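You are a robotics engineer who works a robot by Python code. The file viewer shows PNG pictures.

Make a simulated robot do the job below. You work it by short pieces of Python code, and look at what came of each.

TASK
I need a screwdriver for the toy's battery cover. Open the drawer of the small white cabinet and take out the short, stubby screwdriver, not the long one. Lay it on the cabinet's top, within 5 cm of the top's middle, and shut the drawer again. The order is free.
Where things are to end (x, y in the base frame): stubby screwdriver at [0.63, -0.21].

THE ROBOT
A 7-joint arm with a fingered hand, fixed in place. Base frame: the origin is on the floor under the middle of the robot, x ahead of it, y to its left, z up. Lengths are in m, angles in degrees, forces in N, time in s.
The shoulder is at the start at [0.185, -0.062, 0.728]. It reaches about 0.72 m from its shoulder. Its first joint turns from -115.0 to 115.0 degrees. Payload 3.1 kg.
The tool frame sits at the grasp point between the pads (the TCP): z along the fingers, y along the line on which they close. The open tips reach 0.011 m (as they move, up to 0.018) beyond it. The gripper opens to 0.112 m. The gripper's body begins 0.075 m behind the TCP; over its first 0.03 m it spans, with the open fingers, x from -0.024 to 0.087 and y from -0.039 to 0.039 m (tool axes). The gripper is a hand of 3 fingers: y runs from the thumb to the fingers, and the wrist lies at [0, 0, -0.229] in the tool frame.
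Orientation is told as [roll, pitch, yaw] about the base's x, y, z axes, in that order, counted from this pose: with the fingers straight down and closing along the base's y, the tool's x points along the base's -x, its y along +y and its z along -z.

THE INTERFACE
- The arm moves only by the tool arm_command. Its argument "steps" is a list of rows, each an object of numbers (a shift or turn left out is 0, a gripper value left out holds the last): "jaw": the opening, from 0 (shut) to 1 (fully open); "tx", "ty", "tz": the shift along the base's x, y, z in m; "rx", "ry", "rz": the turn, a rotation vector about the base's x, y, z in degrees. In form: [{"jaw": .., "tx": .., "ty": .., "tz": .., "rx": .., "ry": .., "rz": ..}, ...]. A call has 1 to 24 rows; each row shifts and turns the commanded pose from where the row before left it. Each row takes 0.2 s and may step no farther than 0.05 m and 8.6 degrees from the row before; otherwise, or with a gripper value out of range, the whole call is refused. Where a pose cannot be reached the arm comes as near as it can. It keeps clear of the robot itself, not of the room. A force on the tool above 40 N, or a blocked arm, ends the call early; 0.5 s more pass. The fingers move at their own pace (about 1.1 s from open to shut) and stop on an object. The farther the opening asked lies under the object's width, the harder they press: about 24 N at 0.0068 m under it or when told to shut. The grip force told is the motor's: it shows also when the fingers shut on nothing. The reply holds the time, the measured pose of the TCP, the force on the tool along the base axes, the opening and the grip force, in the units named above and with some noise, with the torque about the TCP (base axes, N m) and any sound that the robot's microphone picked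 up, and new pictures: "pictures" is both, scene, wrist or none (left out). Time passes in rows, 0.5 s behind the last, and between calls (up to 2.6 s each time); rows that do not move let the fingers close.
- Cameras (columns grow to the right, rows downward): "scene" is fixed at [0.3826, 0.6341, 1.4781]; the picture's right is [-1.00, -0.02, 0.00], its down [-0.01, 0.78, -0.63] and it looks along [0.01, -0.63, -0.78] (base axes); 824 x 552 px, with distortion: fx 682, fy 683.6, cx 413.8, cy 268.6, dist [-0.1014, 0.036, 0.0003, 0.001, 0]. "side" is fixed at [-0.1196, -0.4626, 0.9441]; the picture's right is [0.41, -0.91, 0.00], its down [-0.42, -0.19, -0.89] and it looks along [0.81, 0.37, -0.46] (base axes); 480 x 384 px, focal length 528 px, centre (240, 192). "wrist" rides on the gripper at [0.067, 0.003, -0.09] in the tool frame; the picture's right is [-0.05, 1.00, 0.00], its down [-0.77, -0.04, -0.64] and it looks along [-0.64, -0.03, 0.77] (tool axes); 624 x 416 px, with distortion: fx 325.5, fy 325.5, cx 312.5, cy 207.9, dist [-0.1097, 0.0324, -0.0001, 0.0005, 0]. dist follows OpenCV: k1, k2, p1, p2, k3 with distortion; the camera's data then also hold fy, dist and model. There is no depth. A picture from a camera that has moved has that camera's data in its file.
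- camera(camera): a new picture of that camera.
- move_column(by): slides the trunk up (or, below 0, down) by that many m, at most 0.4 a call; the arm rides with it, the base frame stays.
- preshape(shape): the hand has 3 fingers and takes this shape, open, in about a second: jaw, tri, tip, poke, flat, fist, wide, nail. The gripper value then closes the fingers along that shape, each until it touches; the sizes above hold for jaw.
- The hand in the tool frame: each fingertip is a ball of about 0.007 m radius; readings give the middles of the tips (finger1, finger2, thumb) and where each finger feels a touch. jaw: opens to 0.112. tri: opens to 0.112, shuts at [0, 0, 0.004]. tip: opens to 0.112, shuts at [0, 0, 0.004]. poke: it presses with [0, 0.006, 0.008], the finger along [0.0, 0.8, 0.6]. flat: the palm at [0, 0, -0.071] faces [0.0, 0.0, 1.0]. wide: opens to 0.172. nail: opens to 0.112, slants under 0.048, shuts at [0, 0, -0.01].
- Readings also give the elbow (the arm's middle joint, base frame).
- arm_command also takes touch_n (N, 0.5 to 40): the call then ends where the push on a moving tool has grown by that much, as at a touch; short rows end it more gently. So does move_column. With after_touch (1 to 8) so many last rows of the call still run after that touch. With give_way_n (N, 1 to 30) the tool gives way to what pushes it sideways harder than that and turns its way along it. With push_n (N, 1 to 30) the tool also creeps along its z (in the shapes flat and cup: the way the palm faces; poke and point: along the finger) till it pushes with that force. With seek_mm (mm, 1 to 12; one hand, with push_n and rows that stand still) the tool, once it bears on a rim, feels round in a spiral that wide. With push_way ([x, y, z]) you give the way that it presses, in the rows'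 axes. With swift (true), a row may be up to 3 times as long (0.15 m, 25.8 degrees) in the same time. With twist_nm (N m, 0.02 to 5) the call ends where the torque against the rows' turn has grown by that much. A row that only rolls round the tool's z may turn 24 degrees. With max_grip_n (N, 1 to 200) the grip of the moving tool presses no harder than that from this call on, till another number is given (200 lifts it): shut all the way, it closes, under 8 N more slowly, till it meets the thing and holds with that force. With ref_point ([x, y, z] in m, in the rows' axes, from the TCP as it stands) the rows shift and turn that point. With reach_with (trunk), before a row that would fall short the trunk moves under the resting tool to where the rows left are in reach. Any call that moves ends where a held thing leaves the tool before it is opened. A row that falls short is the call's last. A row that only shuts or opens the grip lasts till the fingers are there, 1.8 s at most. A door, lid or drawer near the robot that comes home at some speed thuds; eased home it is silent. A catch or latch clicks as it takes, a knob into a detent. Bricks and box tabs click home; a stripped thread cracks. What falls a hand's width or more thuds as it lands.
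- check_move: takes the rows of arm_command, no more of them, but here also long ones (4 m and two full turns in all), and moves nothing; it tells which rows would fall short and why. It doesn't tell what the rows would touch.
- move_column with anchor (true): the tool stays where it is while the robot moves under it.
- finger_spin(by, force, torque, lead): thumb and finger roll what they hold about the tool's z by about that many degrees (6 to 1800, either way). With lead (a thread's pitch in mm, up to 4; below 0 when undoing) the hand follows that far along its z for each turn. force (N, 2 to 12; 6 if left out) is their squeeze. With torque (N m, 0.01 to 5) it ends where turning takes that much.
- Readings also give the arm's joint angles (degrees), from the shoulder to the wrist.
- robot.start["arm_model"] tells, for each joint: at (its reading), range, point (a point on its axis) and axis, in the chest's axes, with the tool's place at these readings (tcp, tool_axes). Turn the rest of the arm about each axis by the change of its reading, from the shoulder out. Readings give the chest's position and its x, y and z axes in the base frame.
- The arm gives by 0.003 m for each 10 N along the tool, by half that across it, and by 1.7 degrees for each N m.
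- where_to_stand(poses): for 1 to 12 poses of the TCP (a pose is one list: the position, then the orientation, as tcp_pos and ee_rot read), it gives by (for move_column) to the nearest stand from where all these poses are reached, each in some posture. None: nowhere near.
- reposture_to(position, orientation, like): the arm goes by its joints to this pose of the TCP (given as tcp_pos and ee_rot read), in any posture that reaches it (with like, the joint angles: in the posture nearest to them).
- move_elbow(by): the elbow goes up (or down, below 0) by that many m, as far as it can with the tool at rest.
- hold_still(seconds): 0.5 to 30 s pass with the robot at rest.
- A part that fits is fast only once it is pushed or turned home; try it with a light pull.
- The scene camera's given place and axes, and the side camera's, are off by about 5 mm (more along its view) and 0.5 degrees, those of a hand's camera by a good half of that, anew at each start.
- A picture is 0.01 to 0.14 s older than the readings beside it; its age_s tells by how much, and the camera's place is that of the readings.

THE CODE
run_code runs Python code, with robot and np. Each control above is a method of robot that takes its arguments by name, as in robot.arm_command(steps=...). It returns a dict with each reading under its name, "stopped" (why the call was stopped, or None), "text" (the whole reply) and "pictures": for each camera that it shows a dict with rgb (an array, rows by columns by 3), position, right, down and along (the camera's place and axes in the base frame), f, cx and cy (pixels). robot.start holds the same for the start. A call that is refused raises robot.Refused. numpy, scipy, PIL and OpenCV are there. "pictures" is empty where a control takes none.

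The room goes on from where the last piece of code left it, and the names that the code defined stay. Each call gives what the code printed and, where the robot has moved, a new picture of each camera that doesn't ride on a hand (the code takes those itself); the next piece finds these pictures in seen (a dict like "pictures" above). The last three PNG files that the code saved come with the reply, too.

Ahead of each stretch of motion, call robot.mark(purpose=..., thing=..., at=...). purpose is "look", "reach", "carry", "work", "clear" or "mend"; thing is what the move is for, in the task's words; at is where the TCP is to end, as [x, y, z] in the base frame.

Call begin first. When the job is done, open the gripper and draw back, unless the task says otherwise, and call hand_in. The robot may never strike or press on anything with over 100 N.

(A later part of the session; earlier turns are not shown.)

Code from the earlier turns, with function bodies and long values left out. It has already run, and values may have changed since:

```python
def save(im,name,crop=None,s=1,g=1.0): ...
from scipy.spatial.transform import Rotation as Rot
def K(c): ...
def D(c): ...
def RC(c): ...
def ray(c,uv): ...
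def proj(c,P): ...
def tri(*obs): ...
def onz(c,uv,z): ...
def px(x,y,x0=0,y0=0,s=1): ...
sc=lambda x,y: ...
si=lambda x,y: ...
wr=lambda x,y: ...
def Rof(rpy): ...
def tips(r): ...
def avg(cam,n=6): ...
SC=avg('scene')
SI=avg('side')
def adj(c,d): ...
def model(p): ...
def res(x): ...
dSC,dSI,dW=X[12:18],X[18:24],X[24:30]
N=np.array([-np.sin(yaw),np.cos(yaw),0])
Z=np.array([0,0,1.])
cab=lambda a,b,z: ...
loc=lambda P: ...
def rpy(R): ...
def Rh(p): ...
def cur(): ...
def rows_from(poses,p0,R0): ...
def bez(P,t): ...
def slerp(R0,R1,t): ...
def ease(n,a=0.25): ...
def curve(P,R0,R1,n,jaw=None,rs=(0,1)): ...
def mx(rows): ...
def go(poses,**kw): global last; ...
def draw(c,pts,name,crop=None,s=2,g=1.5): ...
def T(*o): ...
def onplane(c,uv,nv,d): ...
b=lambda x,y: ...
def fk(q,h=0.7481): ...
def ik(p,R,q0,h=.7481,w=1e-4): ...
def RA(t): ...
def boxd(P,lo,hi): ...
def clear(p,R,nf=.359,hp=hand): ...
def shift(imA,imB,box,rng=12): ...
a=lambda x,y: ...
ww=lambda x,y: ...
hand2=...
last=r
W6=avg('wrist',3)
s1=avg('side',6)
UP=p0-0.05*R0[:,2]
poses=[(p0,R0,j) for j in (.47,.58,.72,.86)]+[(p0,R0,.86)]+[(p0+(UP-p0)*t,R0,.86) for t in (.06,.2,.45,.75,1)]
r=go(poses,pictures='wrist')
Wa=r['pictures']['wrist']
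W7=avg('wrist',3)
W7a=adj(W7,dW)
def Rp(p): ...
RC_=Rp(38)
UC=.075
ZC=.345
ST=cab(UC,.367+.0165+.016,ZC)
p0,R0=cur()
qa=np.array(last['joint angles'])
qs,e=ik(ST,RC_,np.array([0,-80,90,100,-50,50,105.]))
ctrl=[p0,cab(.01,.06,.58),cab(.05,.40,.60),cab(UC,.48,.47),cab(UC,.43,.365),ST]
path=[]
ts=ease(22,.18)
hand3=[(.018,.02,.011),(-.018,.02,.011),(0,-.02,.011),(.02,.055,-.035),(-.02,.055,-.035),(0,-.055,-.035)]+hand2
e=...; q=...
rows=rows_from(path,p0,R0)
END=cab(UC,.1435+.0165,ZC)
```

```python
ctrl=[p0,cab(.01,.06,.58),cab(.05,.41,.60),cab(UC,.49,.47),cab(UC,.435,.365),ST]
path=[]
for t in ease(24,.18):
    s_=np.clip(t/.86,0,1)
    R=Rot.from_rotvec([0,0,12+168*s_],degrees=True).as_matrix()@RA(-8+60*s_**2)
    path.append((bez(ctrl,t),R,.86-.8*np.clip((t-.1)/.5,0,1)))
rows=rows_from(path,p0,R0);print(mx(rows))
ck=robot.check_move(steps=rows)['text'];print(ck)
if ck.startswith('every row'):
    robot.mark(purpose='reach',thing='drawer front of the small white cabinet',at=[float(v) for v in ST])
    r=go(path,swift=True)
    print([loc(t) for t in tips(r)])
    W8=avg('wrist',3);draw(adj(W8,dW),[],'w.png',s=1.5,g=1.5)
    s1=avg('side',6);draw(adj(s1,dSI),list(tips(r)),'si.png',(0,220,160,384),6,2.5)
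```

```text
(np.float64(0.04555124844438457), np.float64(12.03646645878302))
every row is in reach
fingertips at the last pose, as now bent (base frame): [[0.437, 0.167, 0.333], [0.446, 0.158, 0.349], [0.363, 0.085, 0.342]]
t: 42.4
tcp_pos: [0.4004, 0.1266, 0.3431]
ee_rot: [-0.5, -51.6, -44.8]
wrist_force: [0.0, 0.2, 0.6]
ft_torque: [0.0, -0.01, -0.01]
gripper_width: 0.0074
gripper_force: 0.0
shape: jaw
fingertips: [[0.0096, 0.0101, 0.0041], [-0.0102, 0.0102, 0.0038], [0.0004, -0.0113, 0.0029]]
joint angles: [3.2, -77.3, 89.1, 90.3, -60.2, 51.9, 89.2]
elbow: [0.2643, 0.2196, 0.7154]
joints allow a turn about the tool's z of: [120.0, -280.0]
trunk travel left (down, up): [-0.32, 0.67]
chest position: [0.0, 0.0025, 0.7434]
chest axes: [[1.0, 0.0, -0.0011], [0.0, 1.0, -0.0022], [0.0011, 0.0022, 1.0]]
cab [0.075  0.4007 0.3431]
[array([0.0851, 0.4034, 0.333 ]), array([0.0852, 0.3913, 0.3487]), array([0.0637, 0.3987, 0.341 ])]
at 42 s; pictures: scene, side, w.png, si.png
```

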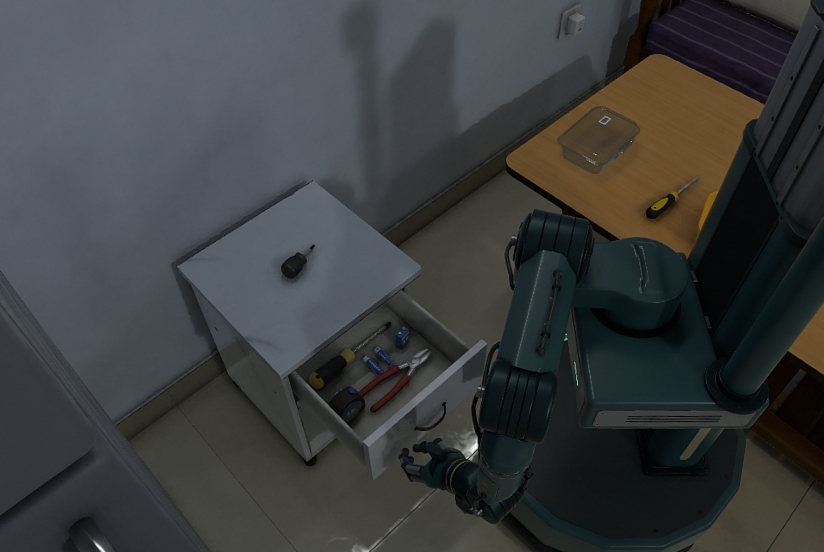

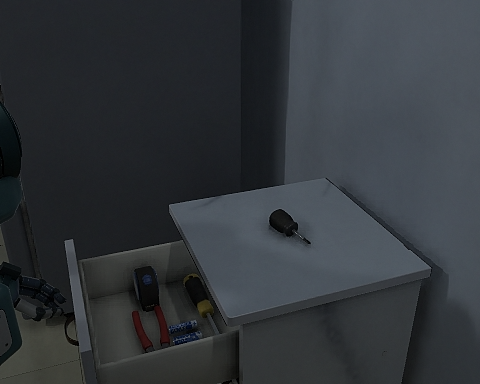

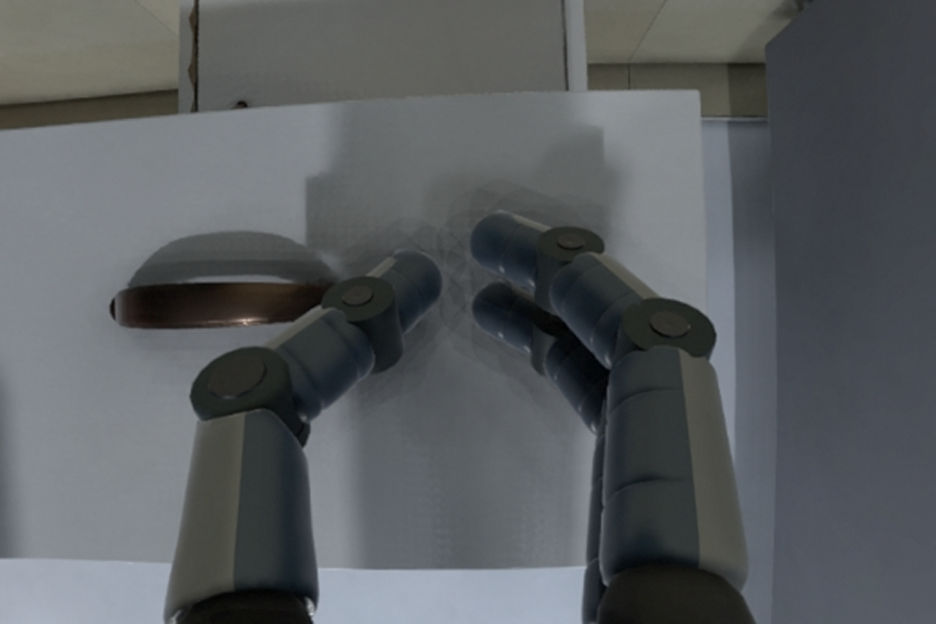

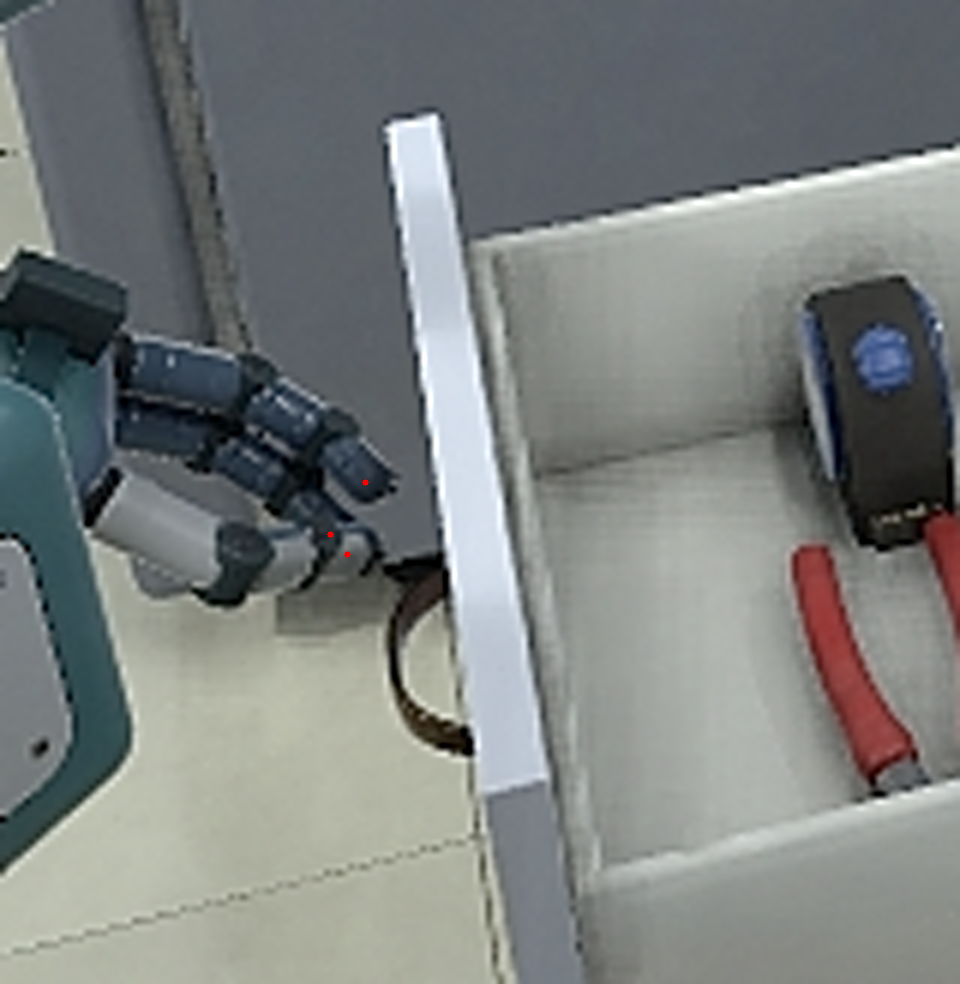

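```python
p0,R0=cur()
robot.mark(purpose='work',thing='drawer of the small white cabinet: push it shut',at=[float(v) for v in END])
st=[.005,.005,.004,.004,.006,.009,.012]+[.015]*10+[.012,.009,.006,.005]
tot=loc(p0)[1]-.174;st=np.array(st);st[7:17]+=(tot-st.sum())/10;print(st)
r=go([(p0-N*d,R0,None) for d in np.cumsum(st)])
if not r['stopped']:
    p0,R0=cur()
    r=go([(p0-N*d,R0,None) for d in np.cumsum([.004,.004,.003,.002,.002,.002,.002])],touch_n=7)
print([loc(t) for t in tips(r)])
W8=avg('wrist',3);draw(adj(W8,dW),[],'w.png',s=1.5,g=1.5)
s1=avg('side',6);draw(adj(s1,dSI),[],'si.png',(150,160,450,384),4,1.8)
s2=avg('scene',6);draw(adj(s2,dSC),[],'sc.png',(270,255,430,415),7,1.8)
```

```text
[0.005 0.005 0.004 0.004 0.006 0.009 0.012 0.015 0.015 0.015 0.015 0.015
 0.015 0.015 0.015 0.015 0.015 0.012 0.009 0.006 0.005]
t: 47.0
tcp_pos: [0.561, -0.0336, 0.3426]
ee_rot: [-0.5, -51.6, -44.8]
wrist_force: [-1.9, 1.5, -0.9]
ft_torque: [0.02, 0.0, -0.03]
gripper_width: 0.0071
gripper_force: 0.1
shape: jaw
fingertips: [[0.0096, 0.0101, 0.0041], [-0.0102, 0.0102, 0.0038], [0.0004, -0.0113, 0.0029]]
touch: [-, [-0.0137, 0.0091, 0.0119], -]
joint angles: [29.3, -62.1, 90.7, 81.4, -95.5, 50.5, 79.7]
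elbow: [0.38, 0.0599, 0.7029]
joints allow a turn about the tool's z of: [140.0, -260.0]
trunk travel left (down, up): [-0.32, 0.67]
chest position: [0.0014, 0.0018, 0.7431]
chest axes: [[1.0, 0.0, -0.0017], [0.0, 1.0, -0.0011], [0.0017, 0.0011, 1.0]]
cab [0.0751 0.1738 0.3426]
t: 48.8
tcp_pos: [0.568, -0.0414, 0.3441]
ee_rot: [-0.5, -51.6, -44.7]
wrist_force: [-3.0, 3.2, -0.6]
ft_torque: [-0.05, 0.02, 0.07]
gripper_width: 0.0067
gripper_force: 0.1
shape: jaw
fingertips: [[0.0096, 0.0101, 0.0041], [-0.0089, 0.0097, 0.0056], [0.0004, -0.0113, 0.0029]]
touch: [-, [-0.0143, 0.0088, 0.0121], -]
joint angles: [29.9, -60.9, 90.7, 80.3, -96.6, 50.1, 78.4]
elbow: [0.3861, 0.0499, 0.7049]
joints allow a turn about the tool's z of: [150.0, -260.0]
trunk travel left (down, up): [-0.319, 0.671]
chest position: [0.0013, 0.0019, 0.7431]
chest axes: [[1.0, -0.0002, -0.0015], [0.0002, 1.0, -0.0012], [0.0015, 0.0012, 1.0]]
heard: thud
stopped in row 6: the force on the tool changed by as much as was asked; the commanded pose now lies on the row's line, as far along as the tool got
cab [0.0745 0.1634 0.3441]
[array([0.0846, 0.1661, 0.334 ]), array([0.0842, 0.1534, 0.3475]), array([0.0632, 0.1614, 0.342 ])]
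at 49 s; pictures: scene, side, w.png, si.png, sc.png
```

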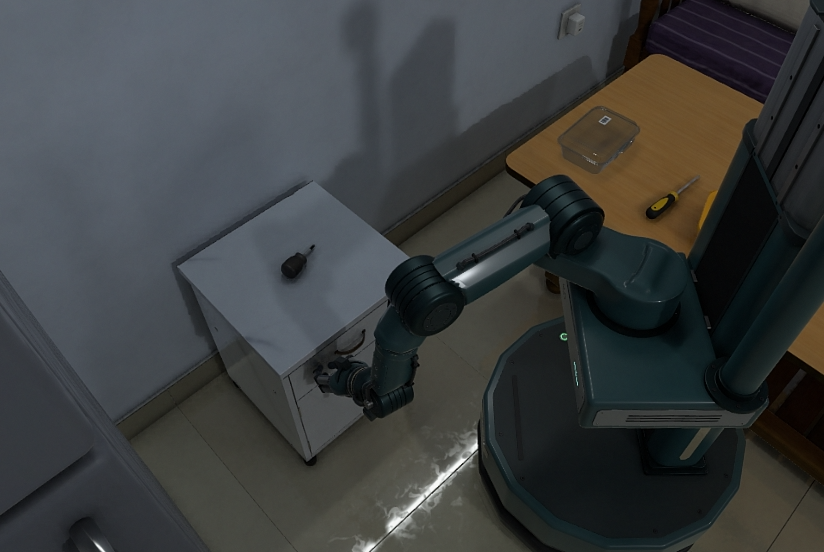

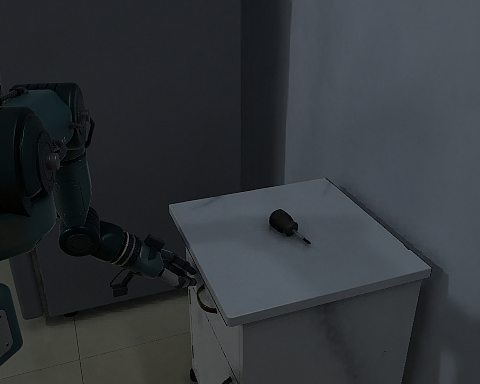

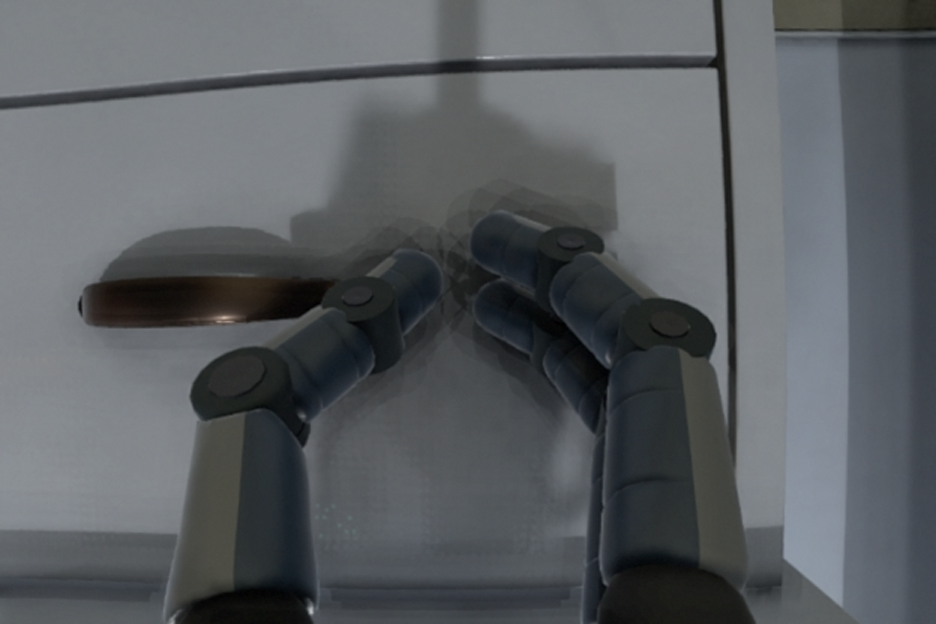

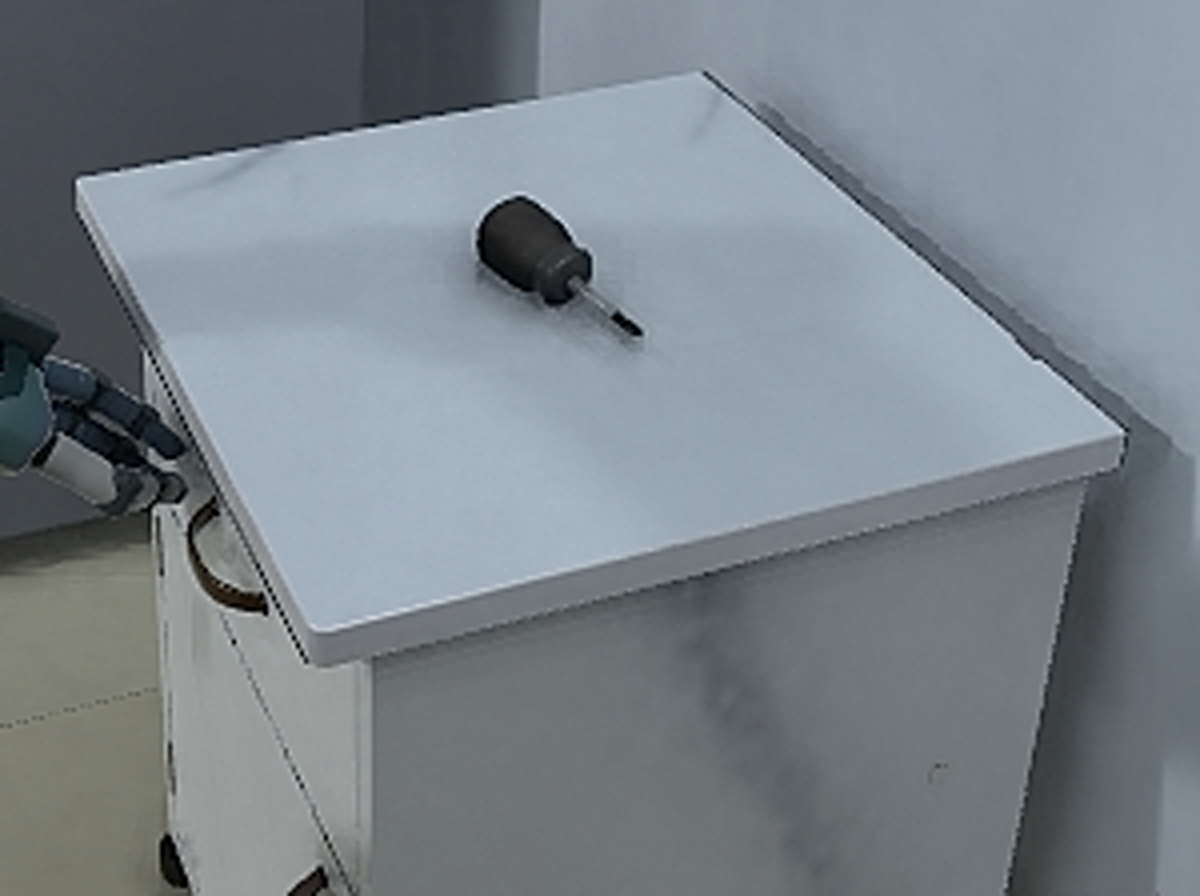

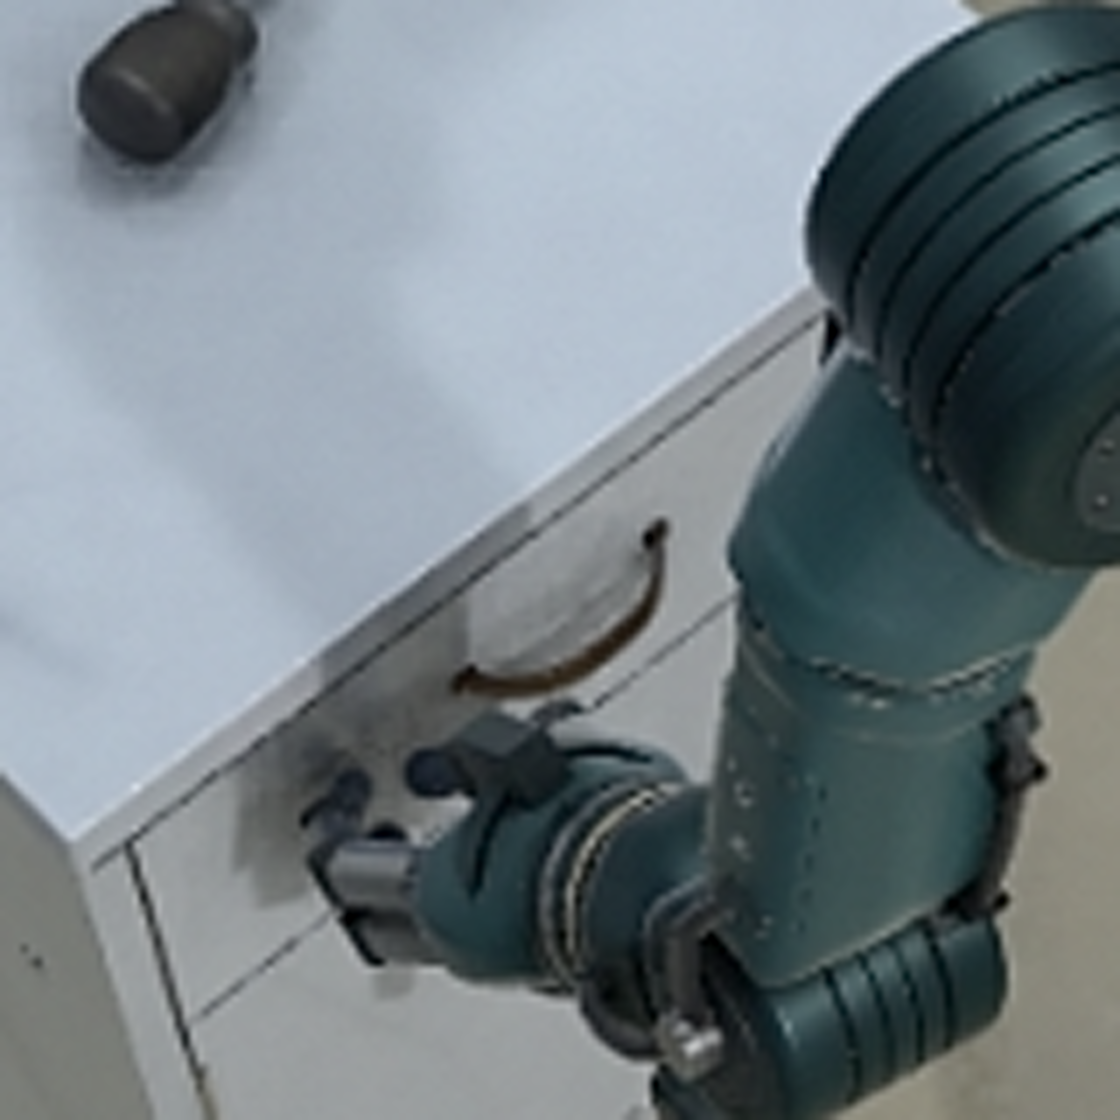

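```python
p0,R0=cur()
OUT=cab(.075,.29,.43)
robot.mark(purpose='clear',thing='drawer of the small white cabinet',at=[float(v) for v in OUT])
r=go(curve([p0,cab(.075,.23,.36),OUT],R0,R0,9,jaw=lambda t:float(.06+.94*np.clip((t-.3)/.55,0,1))))
s1=avg('side',6);S1=adj(s1,dSI);s2=avg('scene',6);S2=adj(s2,dSC)
print('handle shift side',shift(SI['rgb'],s1['rgb'],(194,283,220,316),4),'scene',shift(SC['rgb'],s2['rgb'],(332,327,368,357),4))
print('cabinet corner shift',shift(SI['rgb'],s1['rgb'],(218,310,250,335),4))
print('tip',tri((S1,px(641,333,150,160,4)),(S2,(314.3,244.5))),'handle mid',tri((S1,px(527,245,150,160,4)),(S2,(293.5,265.5))))
draw(S1,[np.array([.63,-.21,.4522])],'si.png',(150,160,450,384),4,1.8)
draw(S2,[np.array([.63,-.21,.4522])],'sc.png',(160,170,440,480),4,1.5)
```

```text
t: 51.1
tcp_pos: [0.4808, 0.0479, 0.4299]
ee_rot: [-0.5, -51.6, -44.7]
wrist_force: [0.0, 0.6, 0.4]
ft_torque: [-0.03, 0.05, -0.01]
gripper_width: 0.1103
gripper_force: 0.1
shape: jaw
fingertips: [[0.0098, 0.0622, 0.0046], [-0.0093, 0.0628, 0.0039], [-0.0003, -0.0628, 0.004]]
joint angles: [23.7, -78.1, 68.8, 106.4, -76.8, 52.6, 83.8]
elbow: [0.3234, 0.1315, 0.7931]
joints allow a turn about the tool's z of: [130.0, -280.0]
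trunk travel left (down, up): [-0.319, 0.671]
chest position: [0.0012, 0.0021, 0.7431]
chest axes: [[1.0, 0.0, -0.0014], [0.0, 1.0, -0.0015], [0.0014, 0.0015, 1.0]]
cab [0.0761 0.2882 0.4299]
handle shift side (array([0., 0.]), 0.9616205096244812) scene (array([0., 0.]), 0.9083929061889648)
cabinet corner shift (array([0., 0.]), 0.9985732436180115)
tip (array([ 0.6033, -0.2594,  0.4611]), [np.float64(0.0001), np.float64(0.0001)]) handle mid (array([ 0.6354, -0.1965,  0.4709]), [np.float64(0.0001), np.float64(0.0001)])
at 51 s; pictures: scene, side, si.png, sc.png
```

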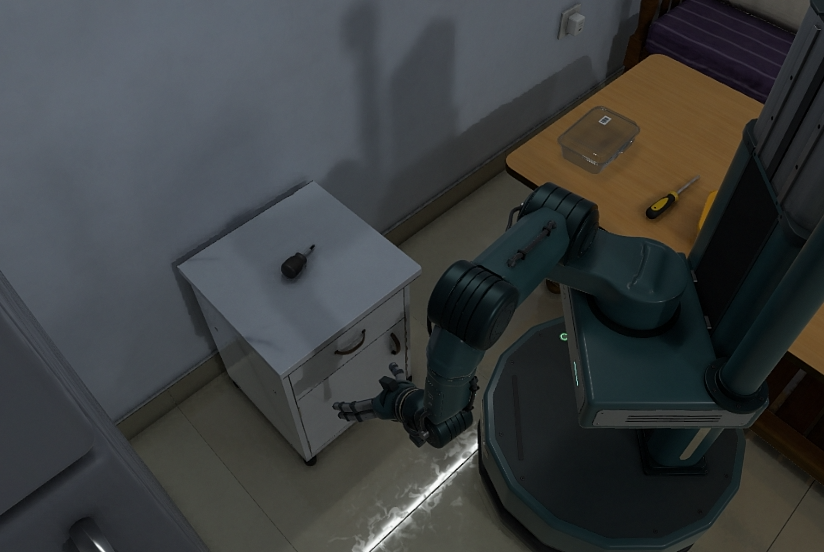

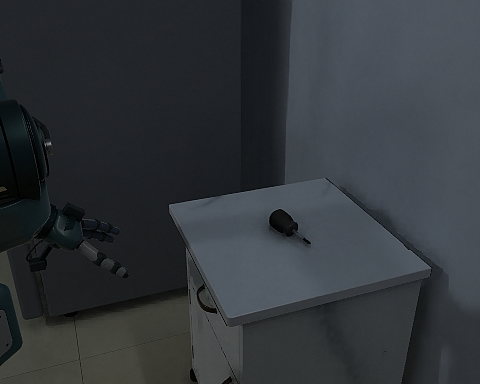

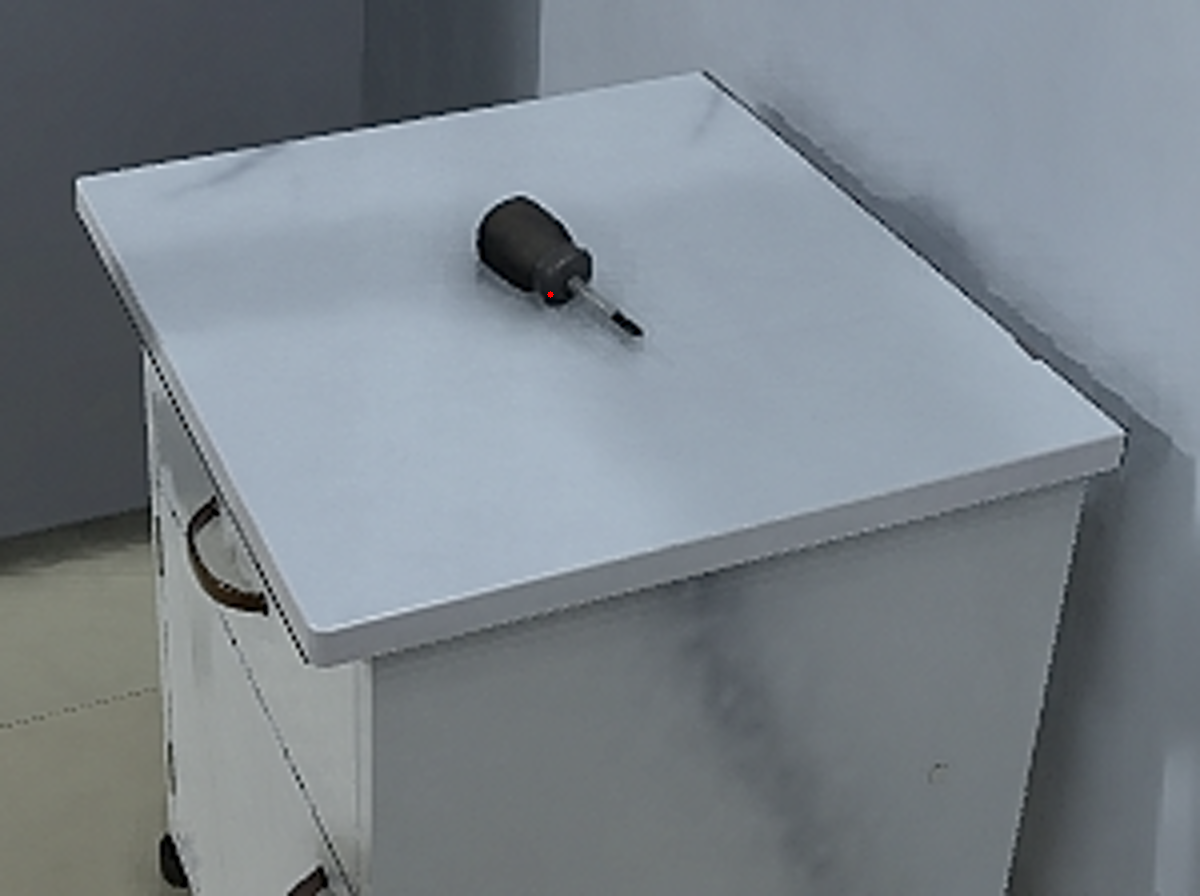

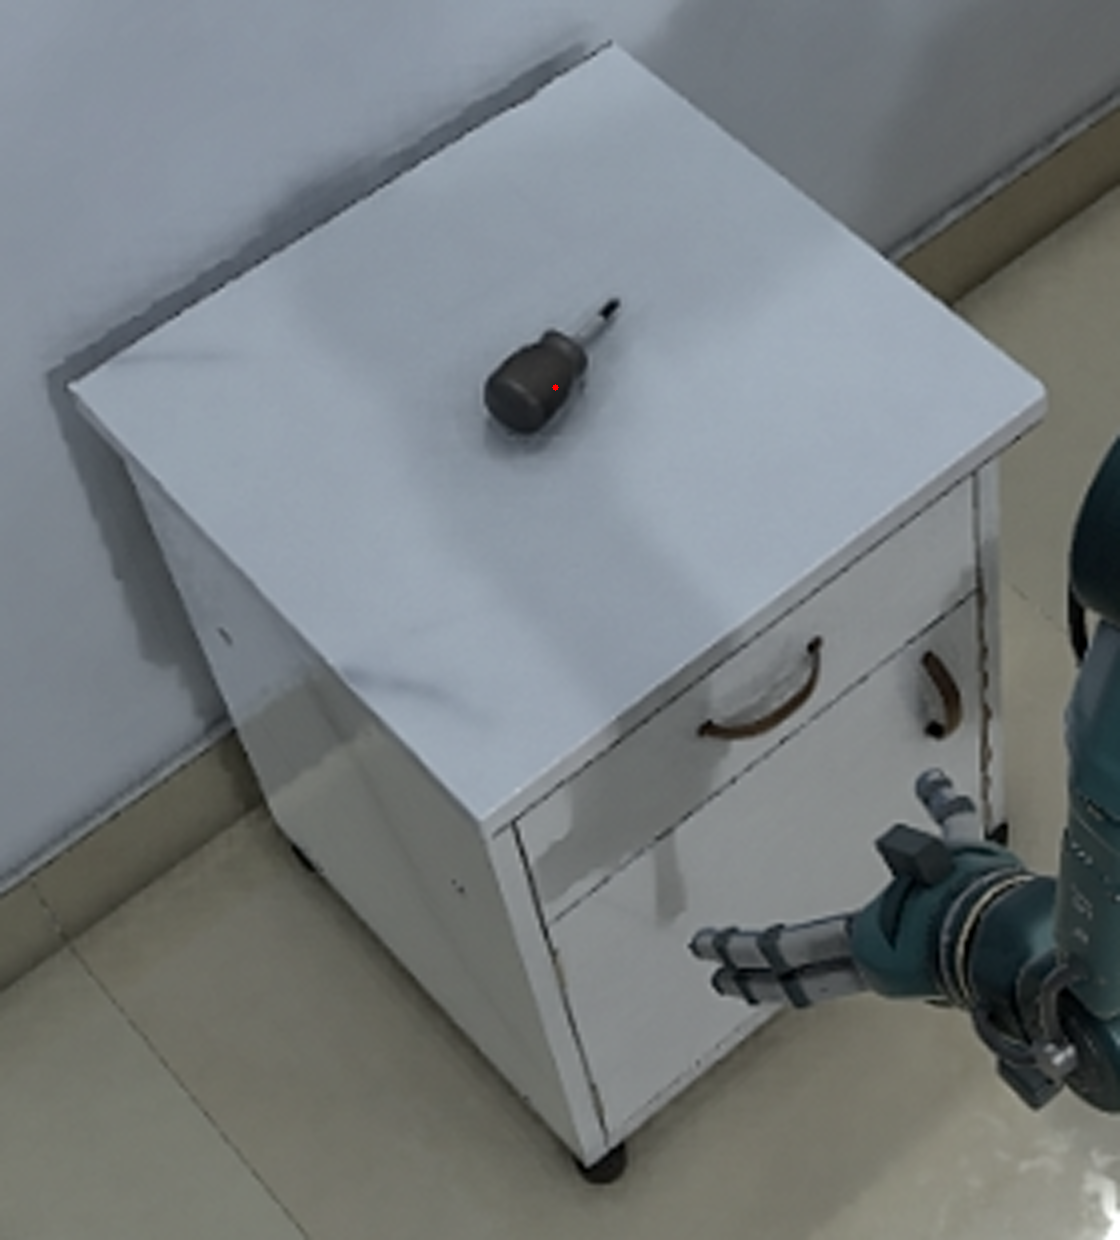

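Request:
hand_in()

```text
Handed in.
```

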